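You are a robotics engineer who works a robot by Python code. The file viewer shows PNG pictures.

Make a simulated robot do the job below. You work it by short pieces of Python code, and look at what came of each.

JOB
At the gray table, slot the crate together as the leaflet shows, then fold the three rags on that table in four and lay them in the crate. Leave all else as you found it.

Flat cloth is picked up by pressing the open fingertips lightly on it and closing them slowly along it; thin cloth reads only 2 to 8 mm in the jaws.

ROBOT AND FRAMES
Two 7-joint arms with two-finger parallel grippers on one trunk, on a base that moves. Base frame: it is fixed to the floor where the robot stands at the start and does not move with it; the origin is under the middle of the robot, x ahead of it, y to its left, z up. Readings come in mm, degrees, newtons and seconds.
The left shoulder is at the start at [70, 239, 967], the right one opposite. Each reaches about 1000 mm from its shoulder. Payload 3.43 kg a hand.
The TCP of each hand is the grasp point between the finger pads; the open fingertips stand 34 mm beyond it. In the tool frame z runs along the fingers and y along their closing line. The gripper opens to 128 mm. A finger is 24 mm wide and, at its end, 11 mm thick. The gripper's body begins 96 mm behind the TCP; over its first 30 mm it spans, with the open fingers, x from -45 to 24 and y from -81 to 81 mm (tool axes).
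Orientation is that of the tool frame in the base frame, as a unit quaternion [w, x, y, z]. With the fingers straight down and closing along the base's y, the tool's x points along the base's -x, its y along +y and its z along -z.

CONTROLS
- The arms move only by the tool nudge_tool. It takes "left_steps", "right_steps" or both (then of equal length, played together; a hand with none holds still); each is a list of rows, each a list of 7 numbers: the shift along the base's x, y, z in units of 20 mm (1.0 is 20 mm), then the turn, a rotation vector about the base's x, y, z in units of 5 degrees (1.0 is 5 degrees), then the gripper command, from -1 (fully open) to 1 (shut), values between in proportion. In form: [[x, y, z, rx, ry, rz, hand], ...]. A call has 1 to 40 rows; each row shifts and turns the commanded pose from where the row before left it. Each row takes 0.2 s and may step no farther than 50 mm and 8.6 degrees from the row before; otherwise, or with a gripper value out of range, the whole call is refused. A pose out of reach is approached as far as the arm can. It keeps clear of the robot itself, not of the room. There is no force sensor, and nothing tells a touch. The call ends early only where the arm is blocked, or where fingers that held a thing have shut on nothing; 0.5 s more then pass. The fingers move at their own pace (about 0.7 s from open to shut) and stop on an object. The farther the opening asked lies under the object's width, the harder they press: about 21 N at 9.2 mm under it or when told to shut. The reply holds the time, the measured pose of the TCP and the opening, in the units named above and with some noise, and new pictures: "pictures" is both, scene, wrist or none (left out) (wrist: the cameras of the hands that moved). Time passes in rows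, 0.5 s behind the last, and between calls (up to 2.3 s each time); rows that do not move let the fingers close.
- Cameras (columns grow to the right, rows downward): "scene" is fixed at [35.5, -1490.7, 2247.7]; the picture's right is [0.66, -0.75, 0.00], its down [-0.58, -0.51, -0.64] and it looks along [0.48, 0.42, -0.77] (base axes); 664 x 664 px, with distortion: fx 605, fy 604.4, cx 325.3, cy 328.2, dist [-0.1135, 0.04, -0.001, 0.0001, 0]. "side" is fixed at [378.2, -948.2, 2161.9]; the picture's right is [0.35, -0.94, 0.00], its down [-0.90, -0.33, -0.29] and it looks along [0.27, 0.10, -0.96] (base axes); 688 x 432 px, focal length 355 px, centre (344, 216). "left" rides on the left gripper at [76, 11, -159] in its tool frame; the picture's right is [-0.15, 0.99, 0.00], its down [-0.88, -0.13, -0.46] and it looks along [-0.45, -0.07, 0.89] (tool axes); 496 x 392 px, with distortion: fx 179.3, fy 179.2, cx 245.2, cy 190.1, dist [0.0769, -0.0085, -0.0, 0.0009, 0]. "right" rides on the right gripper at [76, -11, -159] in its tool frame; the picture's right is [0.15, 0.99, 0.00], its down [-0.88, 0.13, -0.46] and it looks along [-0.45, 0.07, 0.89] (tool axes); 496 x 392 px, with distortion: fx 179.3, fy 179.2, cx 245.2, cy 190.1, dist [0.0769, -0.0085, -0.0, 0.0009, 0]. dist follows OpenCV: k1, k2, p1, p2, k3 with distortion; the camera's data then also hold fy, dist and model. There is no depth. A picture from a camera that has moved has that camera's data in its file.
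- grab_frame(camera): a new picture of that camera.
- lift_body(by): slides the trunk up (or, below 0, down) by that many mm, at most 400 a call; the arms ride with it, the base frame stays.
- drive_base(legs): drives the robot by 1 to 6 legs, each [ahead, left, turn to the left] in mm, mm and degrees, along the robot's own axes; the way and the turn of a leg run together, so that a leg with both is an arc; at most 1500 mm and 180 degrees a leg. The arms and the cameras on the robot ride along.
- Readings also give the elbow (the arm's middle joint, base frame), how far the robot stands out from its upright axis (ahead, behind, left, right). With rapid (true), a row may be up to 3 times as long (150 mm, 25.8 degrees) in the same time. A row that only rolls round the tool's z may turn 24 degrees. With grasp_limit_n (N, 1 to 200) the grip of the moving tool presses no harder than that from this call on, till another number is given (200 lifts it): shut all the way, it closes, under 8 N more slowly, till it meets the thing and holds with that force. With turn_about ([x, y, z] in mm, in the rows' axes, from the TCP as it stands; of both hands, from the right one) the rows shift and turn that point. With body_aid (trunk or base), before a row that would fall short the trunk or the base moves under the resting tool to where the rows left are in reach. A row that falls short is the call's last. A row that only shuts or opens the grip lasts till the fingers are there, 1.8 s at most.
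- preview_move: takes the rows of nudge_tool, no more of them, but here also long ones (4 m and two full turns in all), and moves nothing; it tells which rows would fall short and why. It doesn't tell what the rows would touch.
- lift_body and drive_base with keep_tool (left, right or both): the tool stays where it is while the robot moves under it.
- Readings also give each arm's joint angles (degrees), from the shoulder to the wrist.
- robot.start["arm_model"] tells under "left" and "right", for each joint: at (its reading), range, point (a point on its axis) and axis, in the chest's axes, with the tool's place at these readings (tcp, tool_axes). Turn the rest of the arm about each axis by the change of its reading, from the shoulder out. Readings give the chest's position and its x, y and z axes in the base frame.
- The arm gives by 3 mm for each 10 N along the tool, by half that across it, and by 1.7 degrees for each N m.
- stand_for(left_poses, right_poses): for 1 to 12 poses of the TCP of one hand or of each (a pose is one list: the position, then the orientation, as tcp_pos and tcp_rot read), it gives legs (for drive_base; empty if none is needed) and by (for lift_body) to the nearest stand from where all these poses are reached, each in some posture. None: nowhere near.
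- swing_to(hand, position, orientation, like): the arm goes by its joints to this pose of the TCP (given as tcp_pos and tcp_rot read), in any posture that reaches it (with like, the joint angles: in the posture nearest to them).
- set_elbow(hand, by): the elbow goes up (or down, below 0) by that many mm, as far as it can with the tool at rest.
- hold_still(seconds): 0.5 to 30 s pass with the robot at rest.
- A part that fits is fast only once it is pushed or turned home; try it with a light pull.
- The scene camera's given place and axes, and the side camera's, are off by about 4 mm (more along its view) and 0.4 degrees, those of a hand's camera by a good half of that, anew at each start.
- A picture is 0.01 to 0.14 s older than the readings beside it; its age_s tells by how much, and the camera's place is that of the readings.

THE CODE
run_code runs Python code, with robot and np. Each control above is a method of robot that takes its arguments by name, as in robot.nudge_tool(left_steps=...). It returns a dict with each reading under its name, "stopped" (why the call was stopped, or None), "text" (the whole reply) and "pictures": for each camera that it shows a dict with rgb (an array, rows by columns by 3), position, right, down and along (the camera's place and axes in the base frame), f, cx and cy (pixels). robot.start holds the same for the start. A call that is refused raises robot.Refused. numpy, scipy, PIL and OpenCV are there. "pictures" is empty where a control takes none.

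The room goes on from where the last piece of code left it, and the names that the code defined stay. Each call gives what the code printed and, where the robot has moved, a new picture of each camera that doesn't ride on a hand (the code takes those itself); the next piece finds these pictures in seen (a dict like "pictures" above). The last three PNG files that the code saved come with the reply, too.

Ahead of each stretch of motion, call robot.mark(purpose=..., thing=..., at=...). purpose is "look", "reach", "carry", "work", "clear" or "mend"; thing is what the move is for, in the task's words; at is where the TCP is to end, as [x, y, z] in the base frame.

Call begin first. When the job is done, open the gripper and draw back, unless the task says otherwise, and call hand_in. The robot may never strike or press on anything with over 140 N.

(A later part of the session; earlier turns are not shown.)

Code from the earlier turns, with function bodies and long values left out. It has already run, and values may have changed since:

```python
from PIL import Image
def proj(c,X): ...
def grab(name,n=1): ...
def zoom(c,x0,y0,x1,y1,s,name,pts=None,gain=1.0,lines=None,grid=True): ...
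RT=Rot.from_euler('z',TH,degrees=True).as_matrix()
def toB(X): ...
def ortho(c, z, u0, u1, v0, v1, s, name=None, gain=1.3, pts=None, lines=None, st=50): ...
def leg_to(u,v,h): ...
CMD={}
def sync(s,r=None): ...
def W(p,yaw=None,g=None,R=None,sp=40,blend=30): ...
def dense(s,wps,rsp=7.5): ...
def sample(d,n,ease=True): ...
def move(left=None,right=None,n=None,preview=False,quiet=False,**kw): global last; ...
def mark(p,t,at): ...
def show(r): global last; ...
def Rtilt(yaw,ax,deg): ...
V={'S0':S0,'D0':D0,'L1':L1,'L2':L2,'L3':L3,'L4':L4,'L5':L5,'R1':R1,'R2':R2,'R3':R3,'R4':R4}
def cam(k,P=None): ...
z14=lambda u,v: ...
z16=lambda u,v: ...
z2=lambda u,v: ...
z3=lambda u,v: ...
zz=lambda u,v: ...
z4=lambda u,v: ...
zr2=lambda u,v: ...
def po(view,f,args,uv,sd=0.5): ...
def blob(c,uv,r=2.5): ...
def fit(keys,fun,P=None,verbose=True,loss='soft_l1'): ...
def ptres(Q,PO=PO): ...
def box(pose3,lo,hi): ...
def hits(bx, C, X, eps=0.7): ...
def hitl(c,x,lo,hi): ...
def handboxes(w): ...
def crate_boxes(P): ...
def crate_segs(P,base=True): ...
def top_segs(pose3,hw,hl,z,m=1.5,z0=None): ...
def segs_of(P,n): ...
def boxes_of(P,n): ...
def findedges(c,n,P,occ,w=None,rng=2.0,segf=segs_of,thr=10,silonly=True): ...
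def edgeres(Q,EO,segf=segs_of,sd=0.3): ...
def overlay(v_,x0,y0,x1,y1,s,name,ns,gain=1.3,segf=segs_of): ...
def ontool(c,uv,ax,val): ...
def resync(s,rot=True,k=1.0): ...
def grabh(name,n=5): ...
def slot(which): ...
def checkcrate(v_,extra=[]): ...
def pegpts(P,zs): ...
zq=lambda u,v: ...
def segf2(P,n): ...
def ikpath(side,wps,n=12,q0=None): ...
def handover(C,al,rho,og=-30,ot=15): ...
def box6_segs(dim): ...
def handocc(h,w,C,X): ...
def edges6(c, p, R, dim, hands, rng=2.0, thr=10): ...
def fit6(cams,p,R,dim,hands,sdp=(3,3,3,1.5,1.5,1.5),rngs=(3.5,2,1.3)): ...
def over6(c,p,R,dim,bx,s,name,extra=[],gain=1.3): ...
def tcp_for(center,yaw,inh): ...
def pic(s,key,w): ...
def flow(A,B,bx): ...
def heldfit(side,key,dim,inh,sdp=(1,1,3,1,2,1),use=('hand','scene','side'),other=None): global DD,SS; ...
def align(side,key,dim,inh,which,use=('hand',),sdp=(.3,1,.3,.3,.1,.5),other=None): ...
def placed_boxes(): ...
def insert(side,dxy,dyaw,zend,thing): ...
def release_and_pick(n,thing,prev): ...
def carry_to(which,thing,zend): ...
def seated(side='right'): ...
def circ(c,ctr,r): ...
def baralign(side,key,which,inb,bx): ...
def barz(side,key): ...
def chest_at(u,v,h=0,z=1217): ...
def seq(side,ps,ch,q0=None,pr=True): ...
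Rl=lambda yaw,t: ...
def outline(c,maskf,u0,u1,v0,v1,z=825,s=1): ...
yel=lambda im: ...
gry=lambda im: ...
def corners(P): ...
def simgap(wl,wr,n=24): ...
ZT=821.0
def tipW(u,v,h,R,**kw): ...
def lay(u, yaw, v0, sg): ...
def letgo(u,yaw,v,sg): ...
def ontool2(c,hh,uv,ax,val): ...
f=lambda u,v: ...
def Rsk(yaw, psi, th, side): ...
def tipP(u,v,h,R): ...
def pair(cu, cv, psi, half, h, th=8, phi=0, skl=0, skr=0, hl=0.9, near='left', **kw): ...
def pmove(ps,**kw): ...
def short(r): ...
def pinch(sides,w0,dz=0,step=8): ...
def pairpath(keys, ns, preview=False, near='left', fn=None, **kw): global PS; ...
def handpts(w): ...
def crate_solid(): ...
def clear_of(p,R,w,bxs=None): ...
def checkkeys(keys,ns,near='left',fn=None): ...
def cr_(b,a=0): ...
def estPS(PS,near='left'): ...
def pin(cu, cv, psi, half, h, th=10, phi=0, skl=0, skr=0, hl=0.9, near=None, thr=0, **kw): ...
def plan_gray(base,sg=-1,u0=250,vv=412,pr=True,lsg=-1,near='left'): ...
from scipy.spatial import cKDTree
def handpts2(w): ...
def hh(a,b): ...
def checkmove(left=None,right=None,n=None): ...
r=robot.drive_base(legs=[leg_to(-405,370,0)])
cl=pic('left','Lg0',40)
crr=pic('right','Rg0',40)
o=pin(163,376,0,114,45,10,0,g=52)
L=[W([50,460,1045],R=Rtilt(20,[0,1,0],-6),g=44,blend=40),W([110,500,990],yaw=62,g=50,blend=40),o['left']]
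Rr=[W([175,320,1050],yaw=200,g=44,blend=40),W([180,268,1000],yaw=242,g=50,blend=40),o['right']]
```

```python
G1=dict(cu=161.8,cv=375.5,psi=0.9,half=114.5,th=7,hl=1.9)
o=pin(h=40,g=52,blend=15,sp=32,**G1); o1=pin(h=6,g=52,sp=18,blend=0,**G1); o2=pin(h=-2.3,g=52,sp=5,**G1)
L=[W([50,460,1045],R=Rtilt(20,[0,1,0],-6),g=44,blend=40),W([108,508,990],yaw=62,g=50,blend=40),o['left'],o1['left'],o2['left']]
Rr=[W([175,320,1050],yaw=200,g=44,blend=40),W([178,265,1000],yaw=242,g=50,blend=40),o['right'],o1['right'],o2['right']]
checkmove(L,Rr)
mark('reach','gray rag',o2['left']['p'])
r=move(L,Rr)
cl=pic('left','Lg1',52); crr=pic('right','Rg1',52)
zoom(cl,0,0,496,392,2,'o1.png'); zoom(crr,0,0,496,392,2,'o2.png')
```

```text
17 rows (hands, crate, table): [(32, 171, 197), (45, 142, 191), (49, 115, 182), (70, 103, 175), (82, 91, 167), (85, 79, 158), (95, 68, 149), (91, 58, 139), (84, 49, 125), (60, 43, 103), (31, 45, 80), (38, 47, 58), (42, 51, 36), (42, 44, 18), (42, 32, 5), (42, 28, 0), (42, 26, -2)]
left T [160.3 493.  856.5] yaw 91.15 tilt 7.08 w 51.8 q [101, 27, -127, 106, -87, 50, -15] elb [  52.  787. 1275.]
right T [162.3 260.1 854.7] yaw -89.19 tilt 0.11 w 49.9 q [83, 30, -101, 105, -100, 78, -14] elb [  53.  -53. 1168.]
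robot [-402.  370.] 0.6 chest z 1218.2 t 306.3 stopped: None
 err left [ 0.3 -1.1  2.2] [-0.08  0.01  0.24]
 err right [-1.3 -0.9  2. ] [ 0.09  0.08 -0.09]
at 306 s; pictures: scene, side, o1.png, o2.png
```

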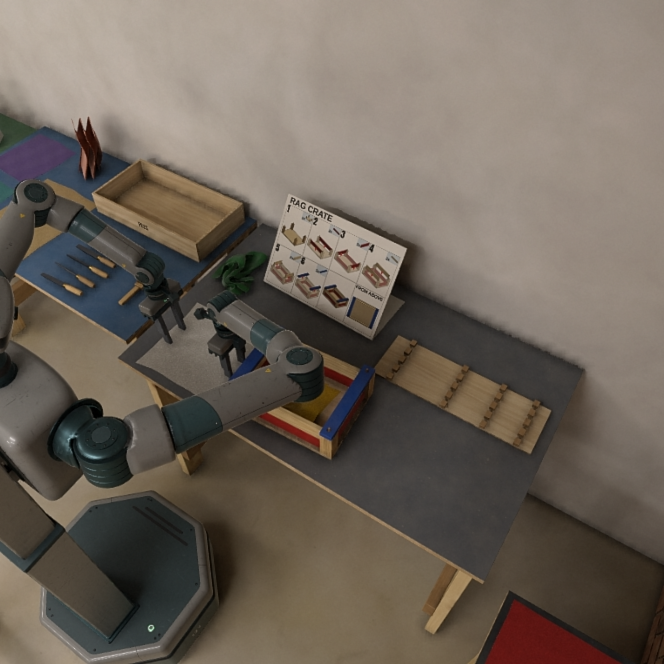

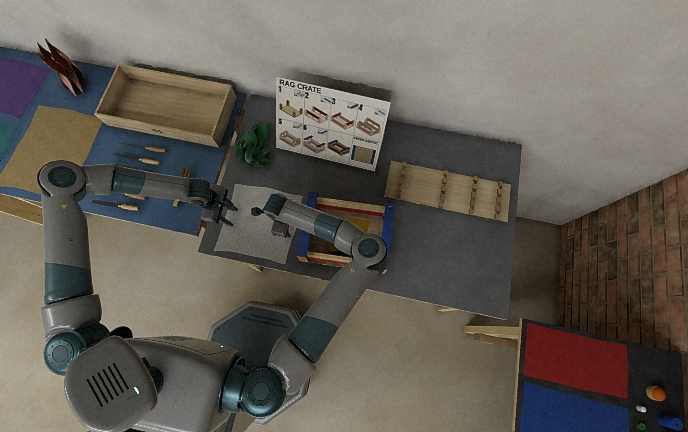

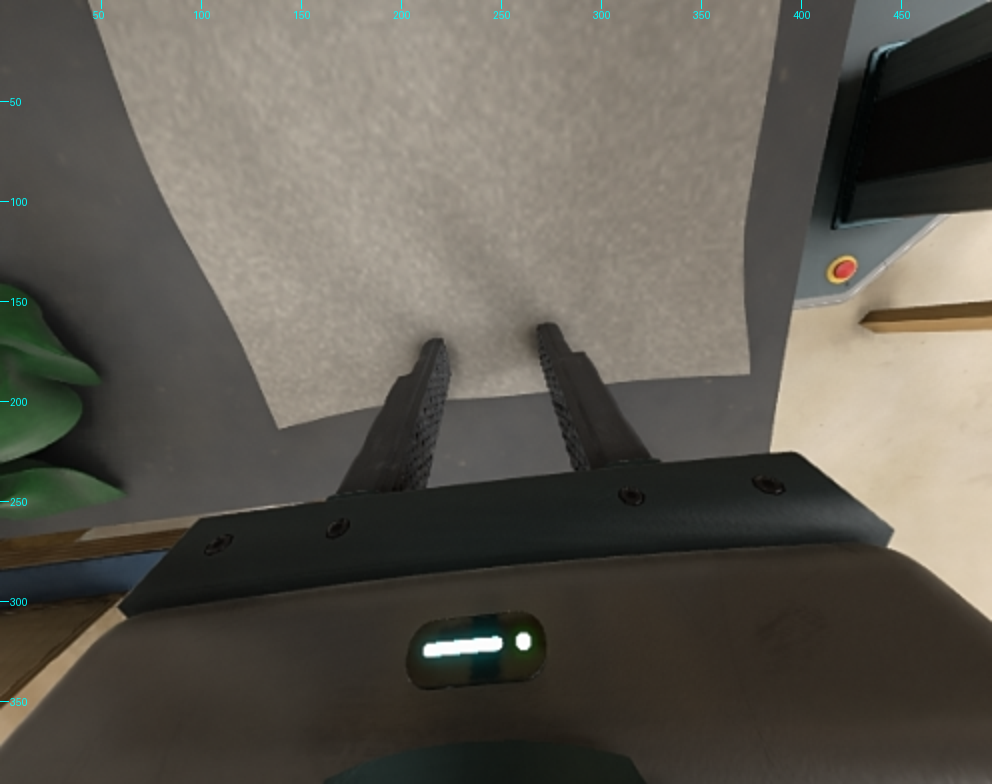

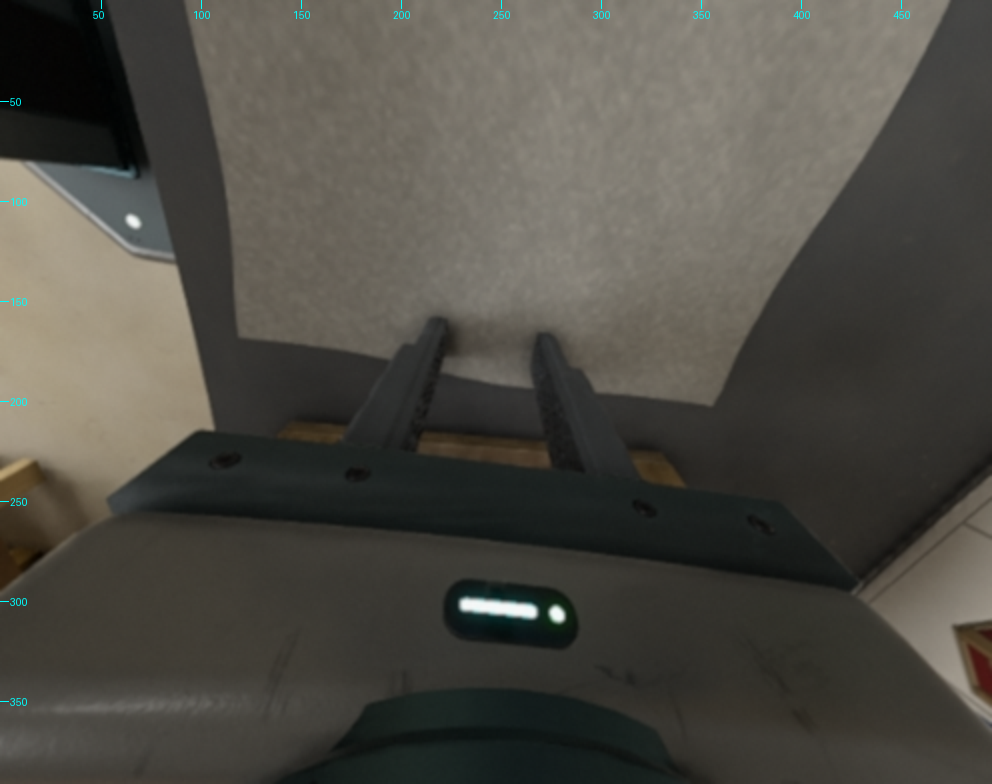

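```python
mark('work','gray rag',CMD['left']['p'])
r=pinch(['left','right'],52)
cl=pic('left','Lg2',2); crr=pic('right','Rg2',2)
zoom(cl,0,0,496,392,2,'o1.png'); zoom(crr,0,0,496,392,2,'o2.png')
```

```text
left T [160.  492.7 856.5] yaw 91.14 tilt 6.93 w 5.3 q [100, 28, -125, 107, -88, 52, -15] elb [  50.  790. 1270.]
right T [162.  260.4 854.7] yaw -88.96 tilt 0.00 w 2.2 q [83, 30, -101, 105, -100, 78, -14] elb [  54.  -52. 1167.]
robot [-402.  370.] 0.6 chest z 1217.1 t 307.7 stopped: None
 err left [ 0.1 -1.4  2.2]
 err right [-1.6 -0.7  2. ]
at 308 s; pictures: scene, side, o1.png, o2.png
```

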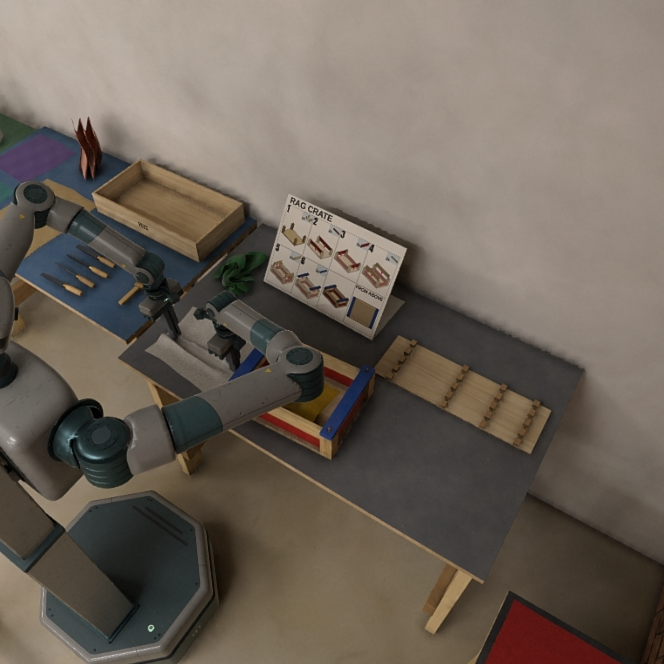

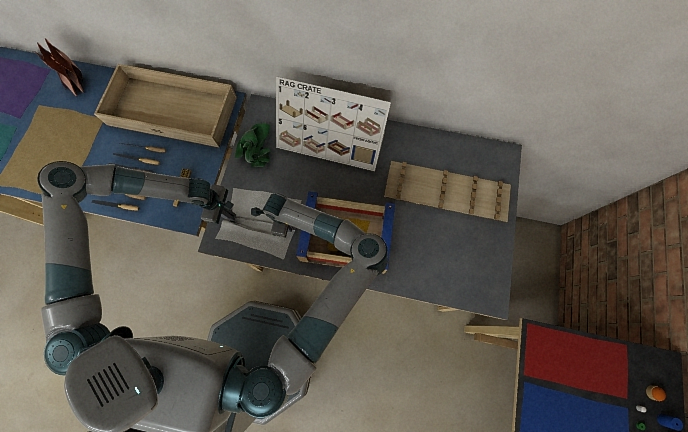

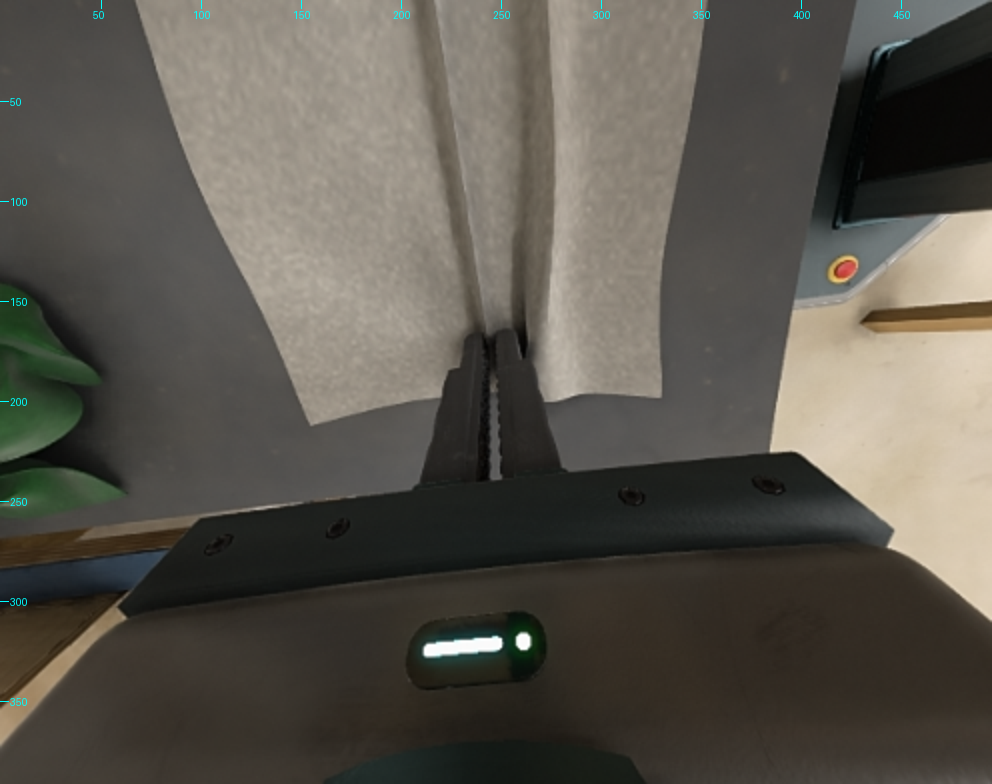

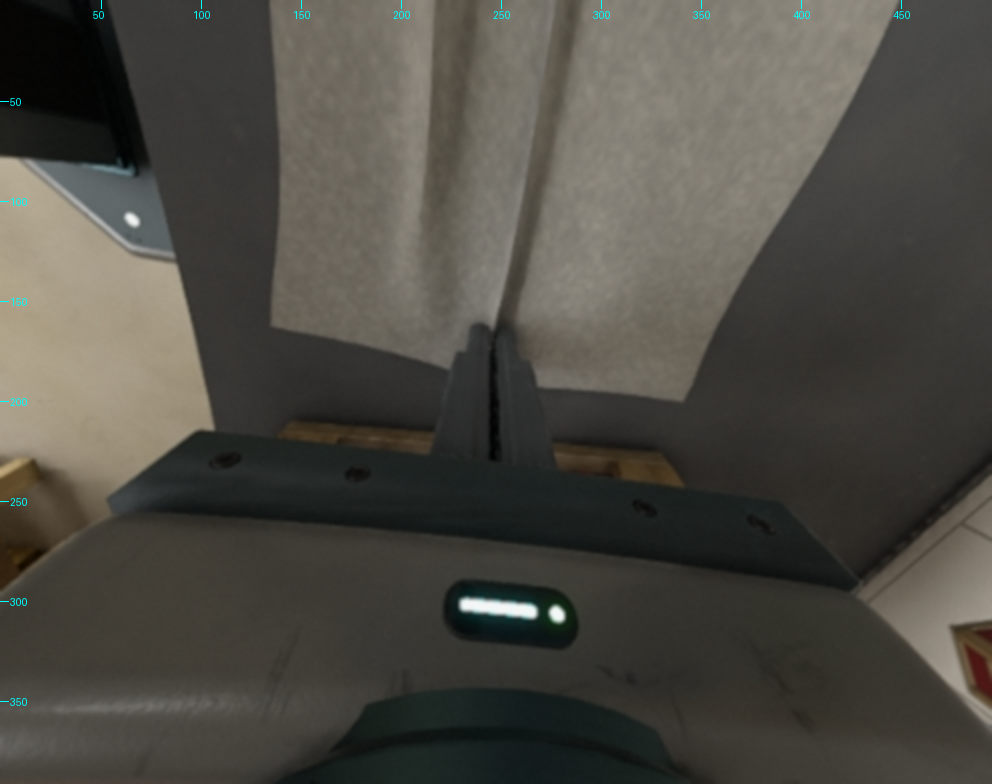

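```python
ims=[ortho(cam(k),ZT+2,-10,330,200,560,1.5,'t.png',gain=1.3) for k in('Lg1','Lg2','Rg1','Rg2')]
Wd,H=ims[0].size; im=Image.new('RGB',(2*Wd,2*H))
for i,x in enumerate(ims): im.paste(x,((i%2)*Wd,(i//2)*H))
im.save('o1.png'); zoom(cam('Lg2'),190,100,320,230,7,'o2.png',gain=1.8)
import os; os.remove('t.png')
```

```text
at 308 s; pictures: o1.png, o2.png
```

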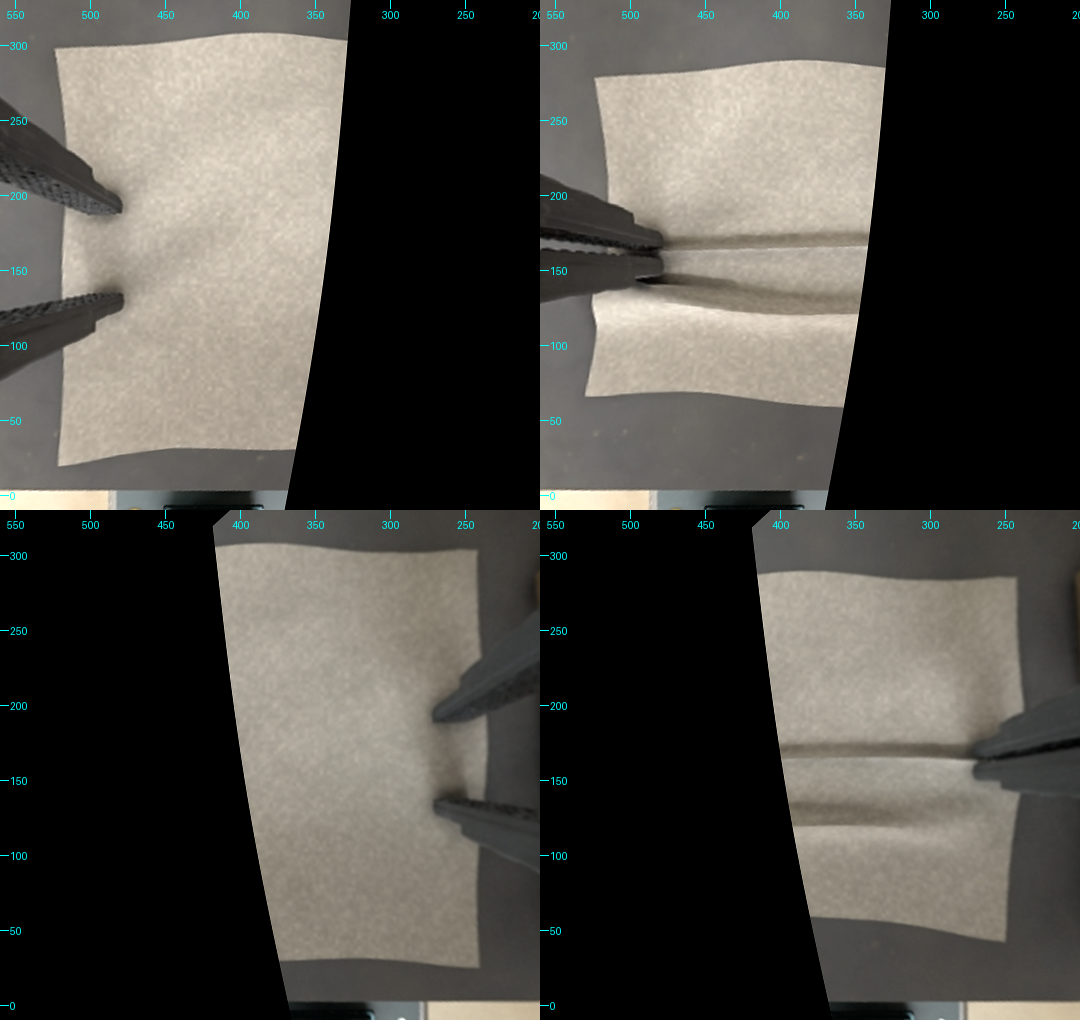

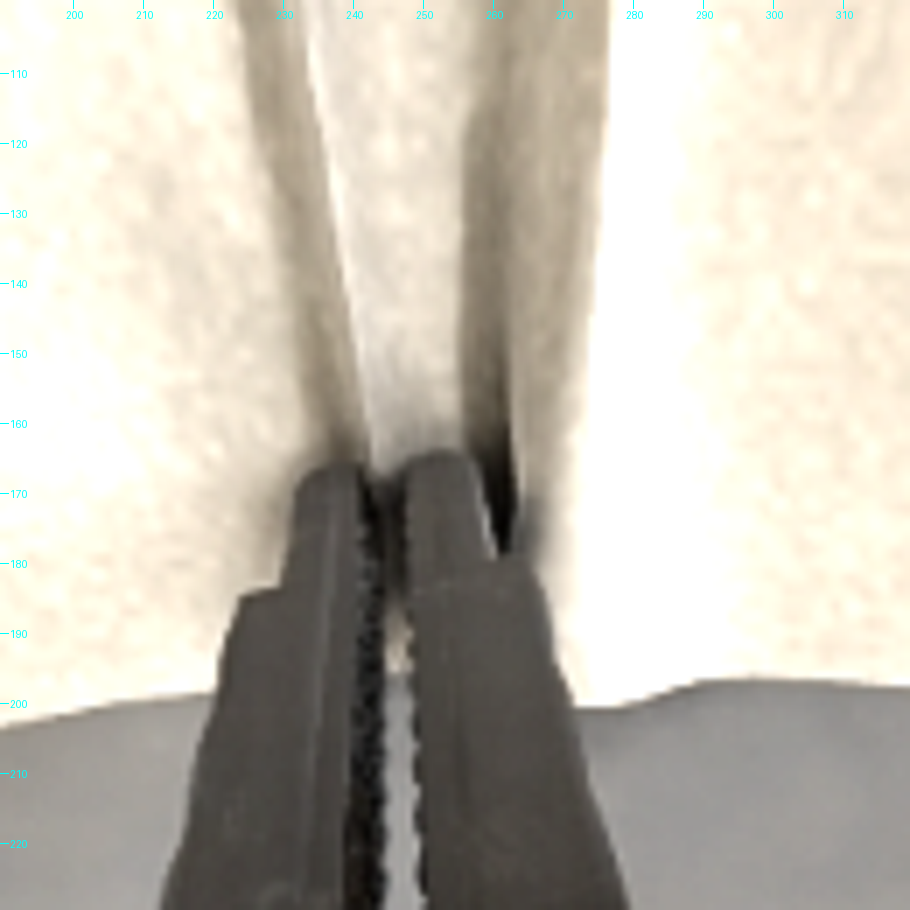

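```python
PS=dict(cu=161.8,cv=375.5,psi=0.9,half=114.5,h=-2.3,th=7,g=0)
pin2=lambda **k: pin(hl=1.9,**k)
keys=[PS,dict(h=70,cv=385,cu=166),dict(h=135,cv=405,cu=205,psi=0.3),dict(h=146,cv=414,cu=262,psi=0)]
ns=[4,4,3]
checkkeys(keys,ns,fn=pin2)
mark('work','gray rag',[262,530,1000])
r=pairpath(keys,ns,fn=pin2)
cl=pic('left','Lg3',2); crr=pic('right','Rg3',2)
zoom(cl,0,0,496,392,2,'o1.png'); zoom(crr,0,0,496,392,2,'o2.png')
c=grab('scene',3); zoom(c,120,230,300,400,5,'o3.png',gain=1.3)
```

```text
clearance (crate, table): [[43, 16], [55, 35], [58, 53], [61, 70], [66, 89], [71, 108], [76, 125], [82, 135], [86, 140], [89, 144], [90, 146]]
left T [ 261.8  532.2 1002.7] yaw 90.08 tilt 6.91 w 2.2 q [109, 30, -117, 89, -69, 68, -39] elb [  33.  799. 1329.]
right T [ 260.6  299.1 1000.9] yaw -90.09 tilt 0.32 w 2.2 q [94, 21, -94, 86, -86, 88, -25] elb [  79.    9. 1248.]
robot [-402.  370.] 0.6 chest z 1218.7 t 310.5 stopped: None
 err left [-0.2 -0.4  0.1]
 err right [-1.4 -0.4 -0.1]
at 311 s; pictures: scene, side, o1.png, o2.png, o3.png
```

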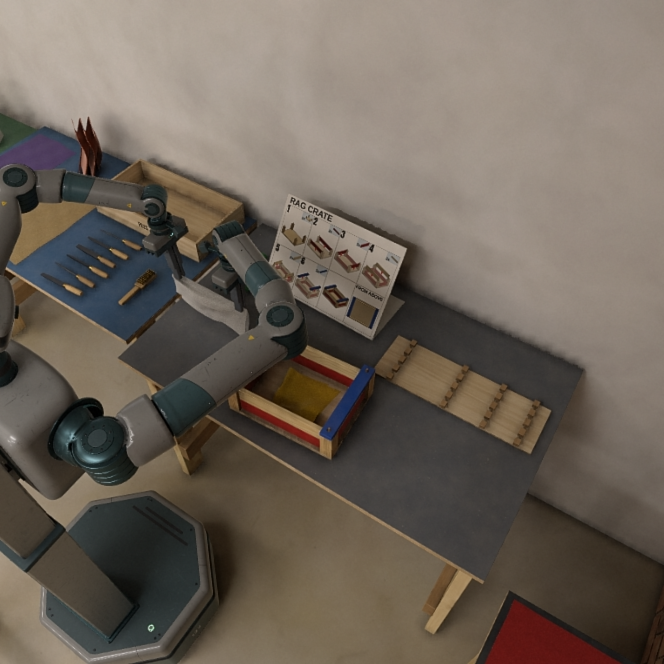

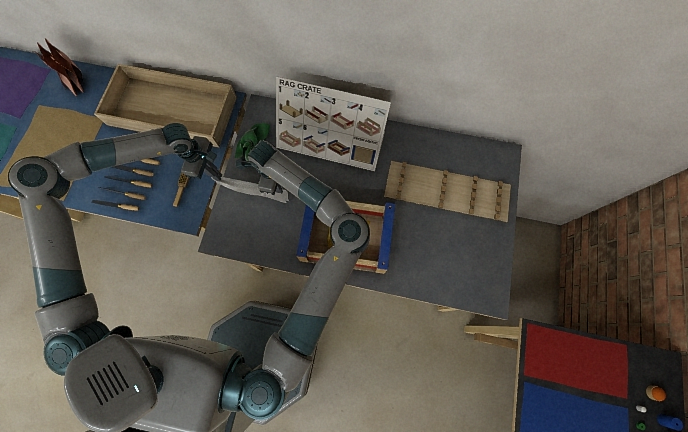

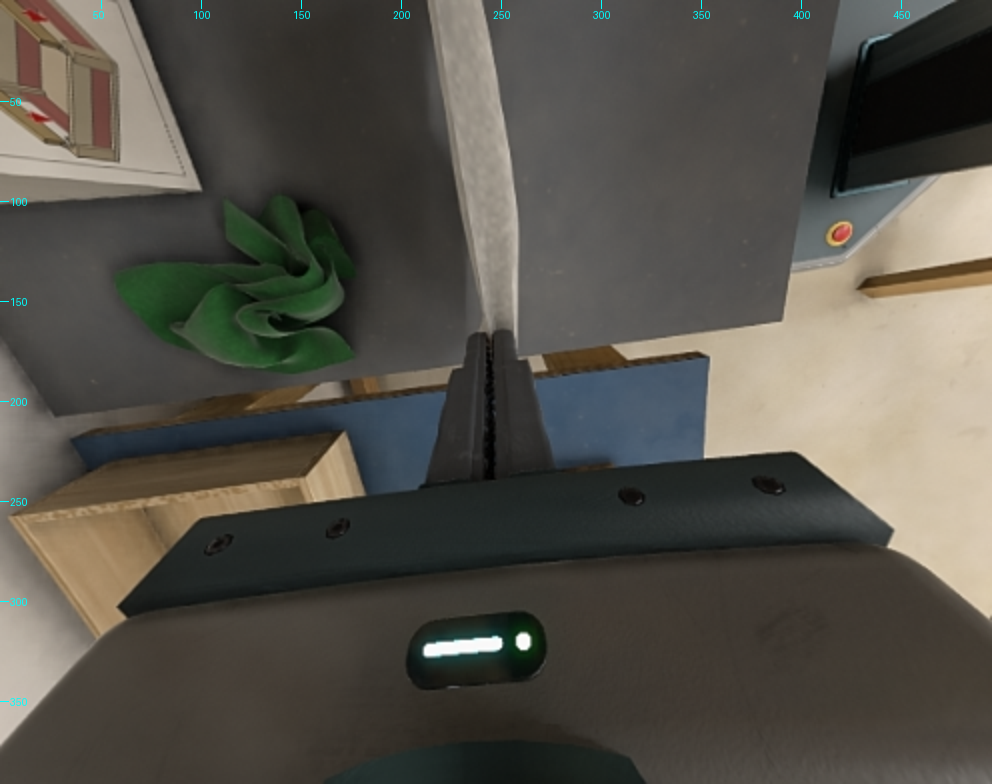

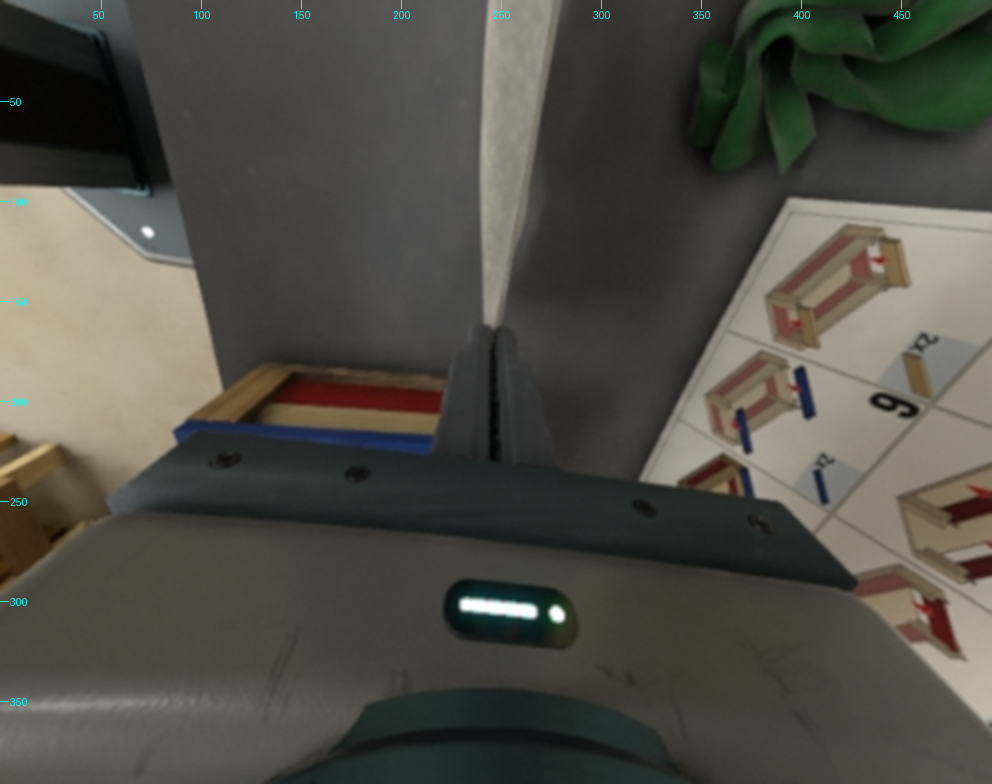

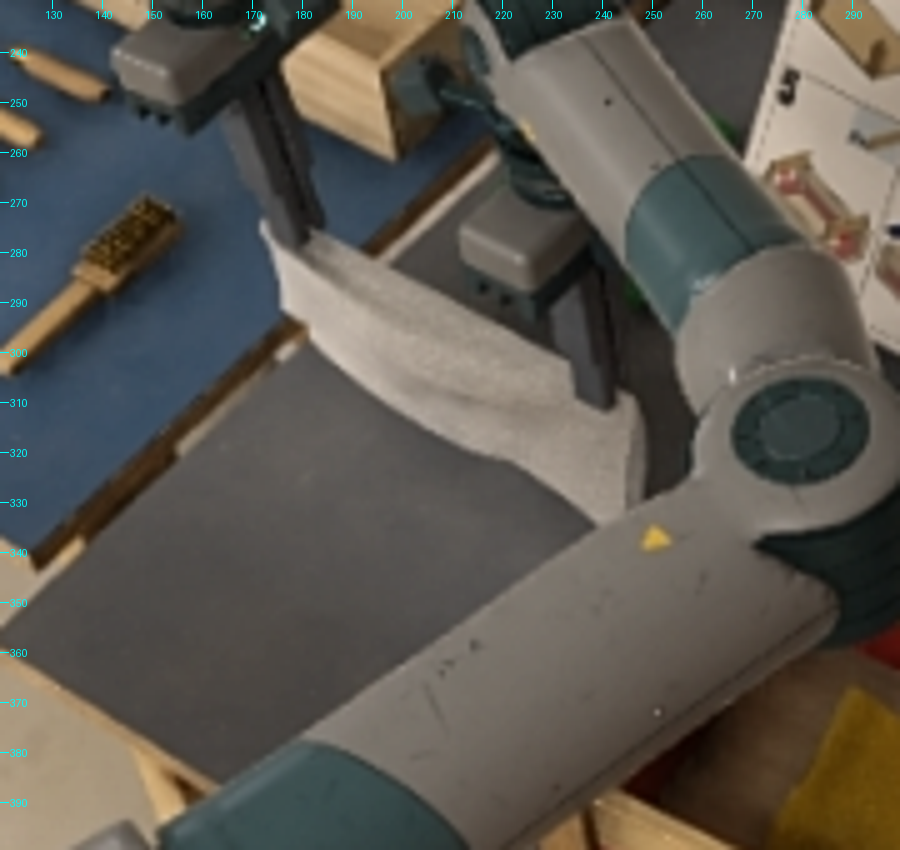

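```python
c=grab('scene',6); c['name']='scene'; c=cam(c); d=grab('side',6); d['name']='side'; d=cam(d)
def PL(c,pts): return [tuple(x) for x in proj(c,toB(np.array(pts,float)))]
def lines(c): return [PL(c,[[262,554,ZT+h],[262,274,ZT+h]]) for h in(160,110,60,20)]+[PL(c,[[262,v,ZT+160],[262,v,ZT+20]]) for v in(554,274)]
zoom(c,160,255,270,360,9,'o1.png',gain=1.3,lines=lines(c)); zoom(d,205,160,305,215,10,'o2.png',gain=1.3,lines=lines(d))
zoom(c,160,255,270,360,9,'o3.png',gain=1.3)
```

```text
at 311 s; pictures: o1.png, o2.png, o3.png
```

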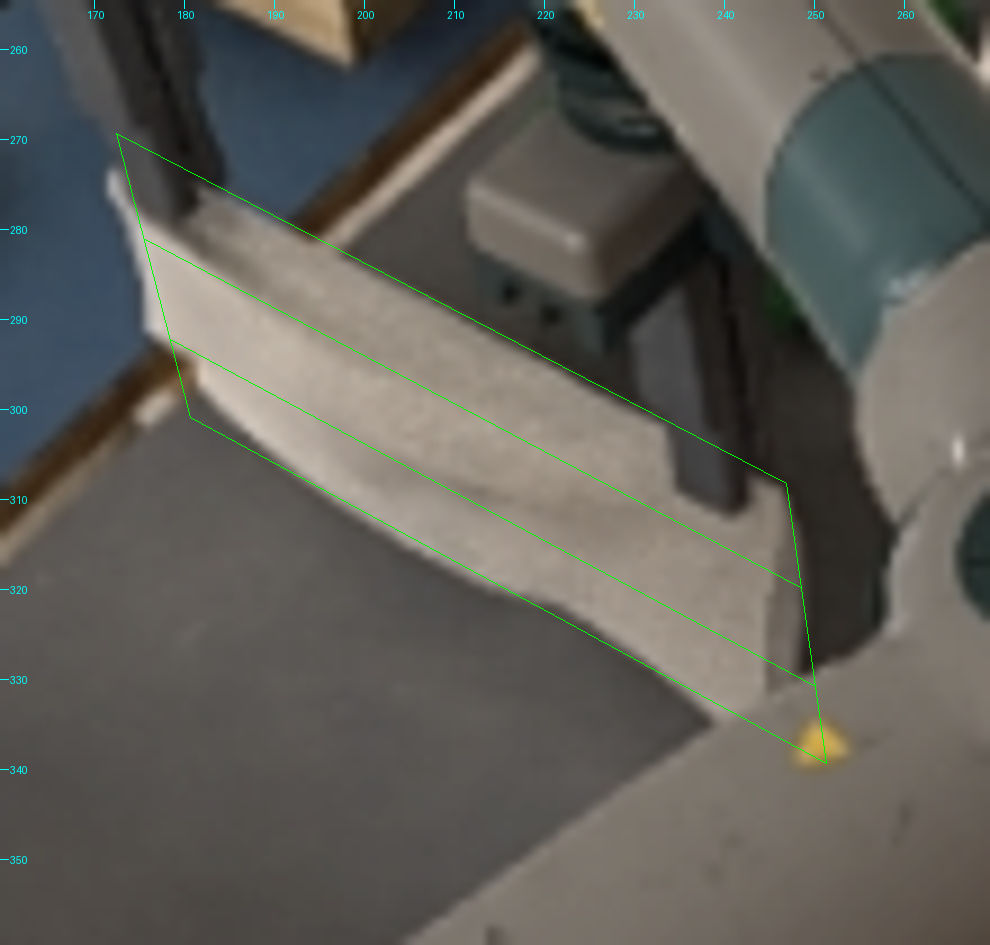

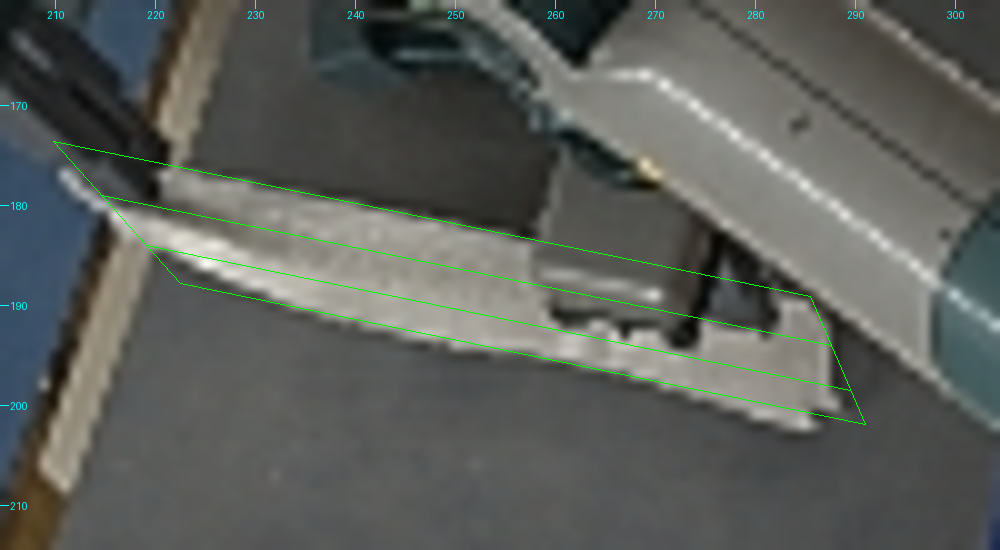

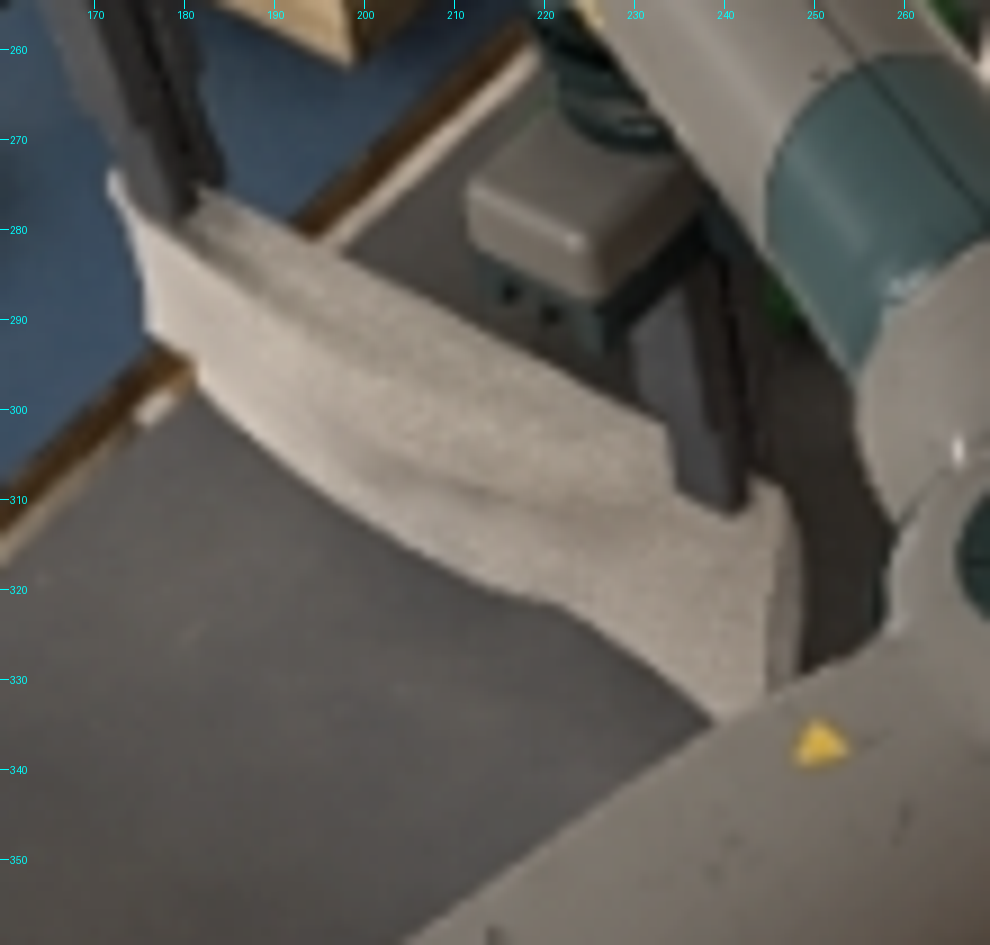

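```python
c=grab('left',6)
zoom(c,210,110,290,215,10,'o1.png',gain=1.6)
zoom(c,190,0,310,200,5,'o2.png',gain=1.4)
```

```text
at 311 s; pictures: o1.png, o2.png
```

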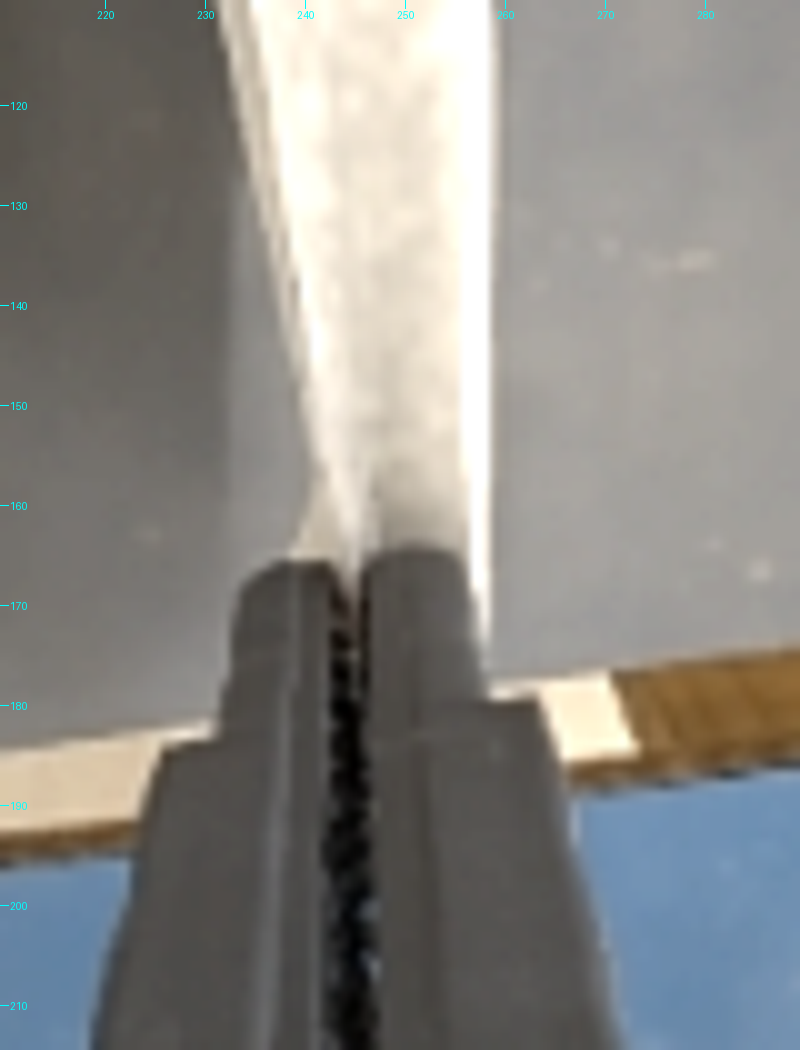

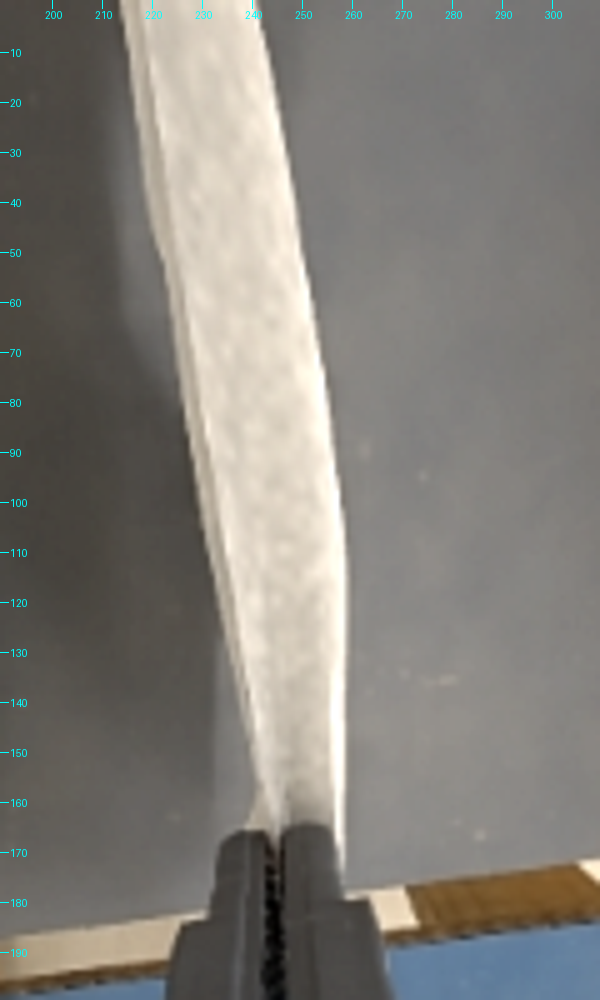

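```python
PS=dict(cu=262,cv=414,psi=0,half=114.5,h=146,th=7,phi=0,g=0)
keys=[PS,dict(cu=250,h=112,phi=6),dict(cu=186,h=58,phi=20),dict(cu=122,h=10,phi=30)]
ns=[3,5,5]
checkkeys(keys,ns,fn=pin2); pairpath(keys,ns,fn=pin2,preview=True)
mark('work','gray rag',[105,532,860])
r=pairpath(keys,ns,fn=pin2)
cl=pic('left','Lg4',2); crr=pic('right','Rg4',2)
zoom(cl,0,0,496,392,2,'o1.png'); zoom(crr,0,0,496,392,2,'o2.png')
c=grab('scene',3); zoom(c,110,260,270,420,6,'o3.png',gain=1.3)
```

```text
clearance (crate, table): [[87, 134], [86, 122], [86, 111], [86, 99], [87, 87], [88, 76], [88, 64], [88, 54], [80, 43], [74, 33], [69, 23], [66, 13], [65, 4]]
13 rows: every row is in reach
left T [105.  532.  862.1] yaw 86.50 tilt 30.57 w 2.2 q [90, 40, -122, 136, -147, 69, 20] elb [   5.  870. 1203.]
right T [103.7 299.5 860.9] yaw -90.00 tilt 30.00 w 2.2 q [81, 25, -109, 131, -140, 89, 23] elb [  64.  -19. 1147.]
robot [-402.  370.] 0.6 chest z 1218.4 t 314.9 stopped: None
 err left [-0.1 -0.7 -0. ]
 err right [-1.3 -0.   0.5]
at 315 s; pictures: scene, side, o1.png, o2.png, o3.png
```

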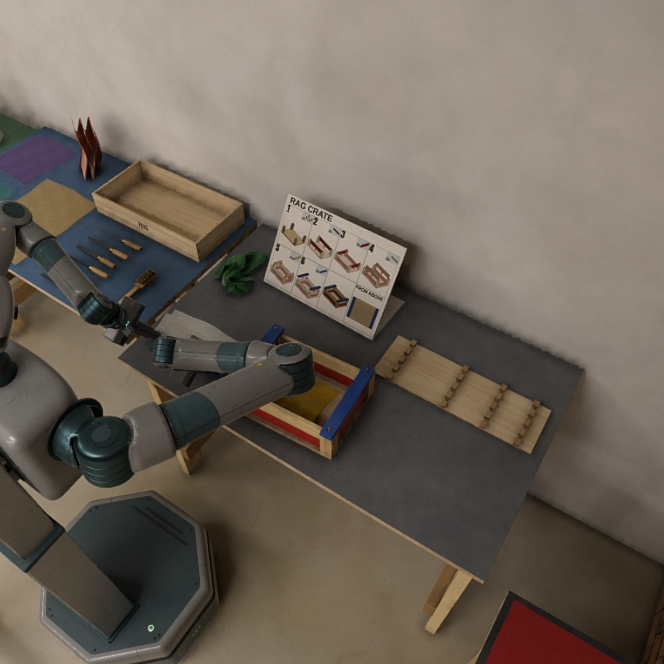

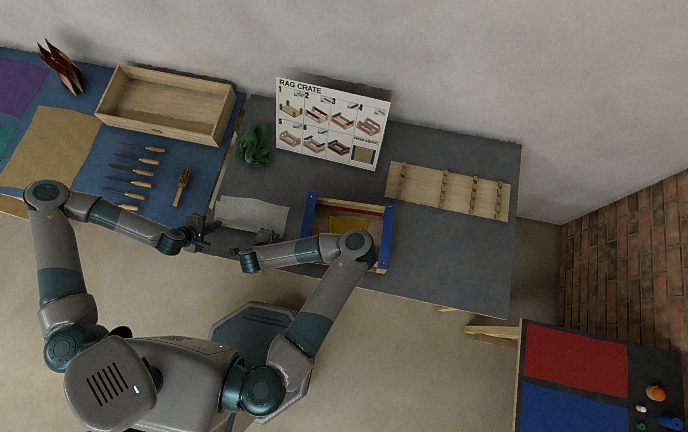

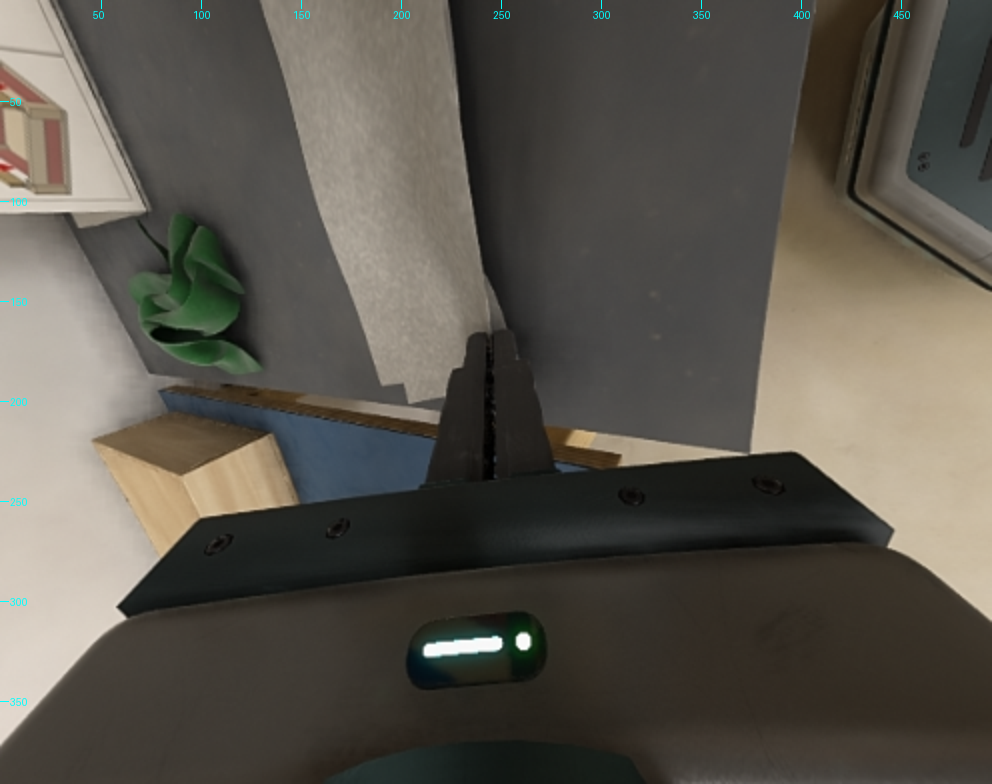

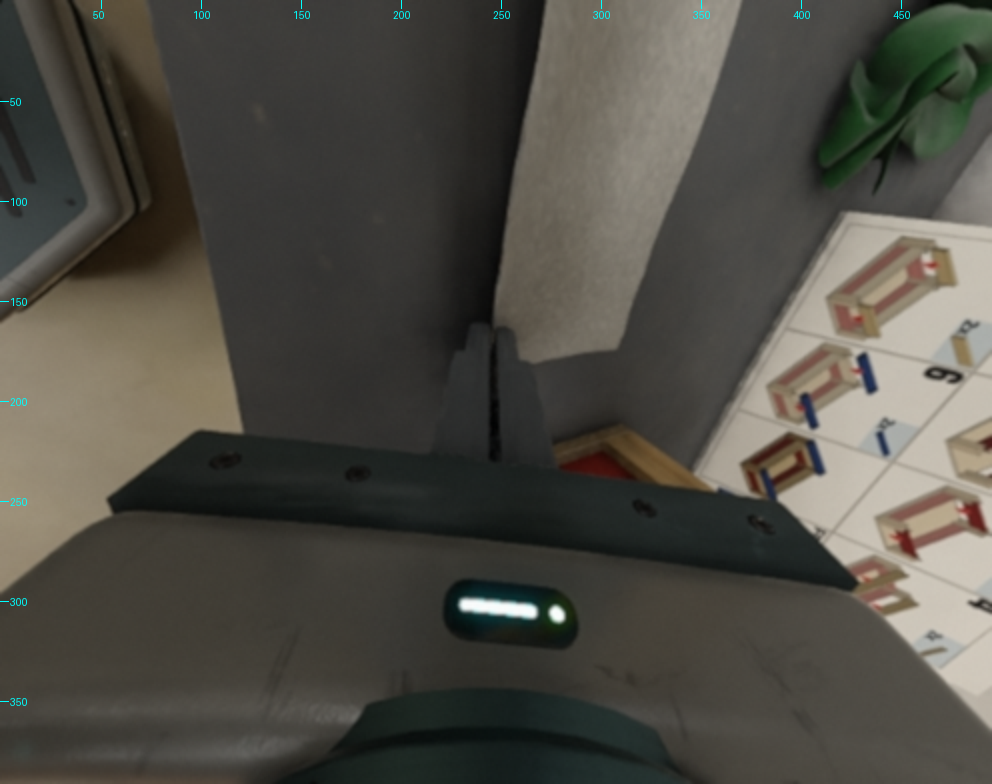

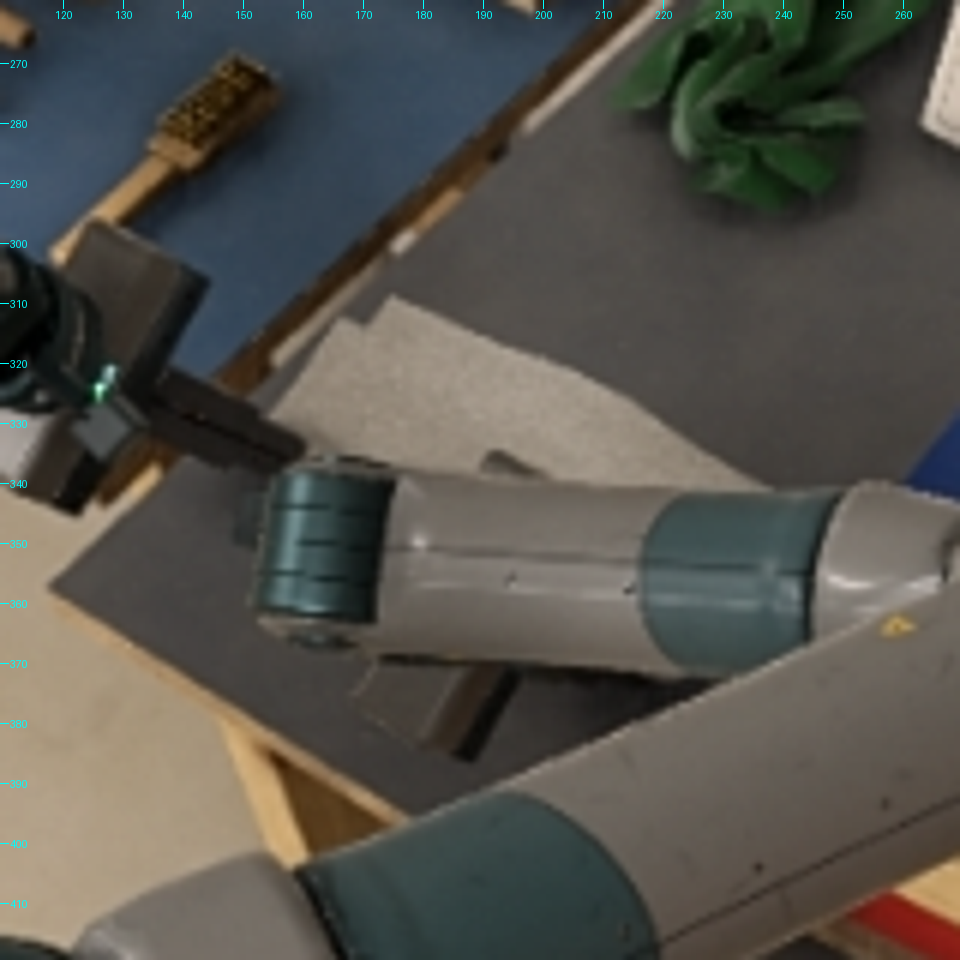

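```python
mark('mend','gray rag',CMD['left']['p'])
y=RT.T@CMD['left']['R'][:,1]
r=move(left=[W(CMD['left']['p']-5*y,R=CMD['left']['R'],g=13,sp=3)])
cl=pic('left','Lg5',13)
zoom(cl,170,90,320,240,6,'o1.png',gain=1.6); zoom(cam('Lg4'),170,90,320,240,6,'o2.png',gain=1.6)
```

```text
left T [109.  531.4 863.4] yaw 86.50 tilt 30.57 w 13.3 q [90, 40, -122, 135, -146, 69, 19] elb [   6.  870. 1204.]
right T [103.8 299.1 860.9] yaw -90.00 tilt 30.00 w 2.2 q [81, 25, -109, 131, -140, 89, 23] elb [  64.  -20. 1147.]
robot [-402.  370.] 0.6 chest z 1218.4 t 315.7 stopped: None
 err left [-0.5 -1.3 -1.2] [-0.23  0.22 -0.01]
at 316 s; pictures: scene, side, o1.png, o2.png
```

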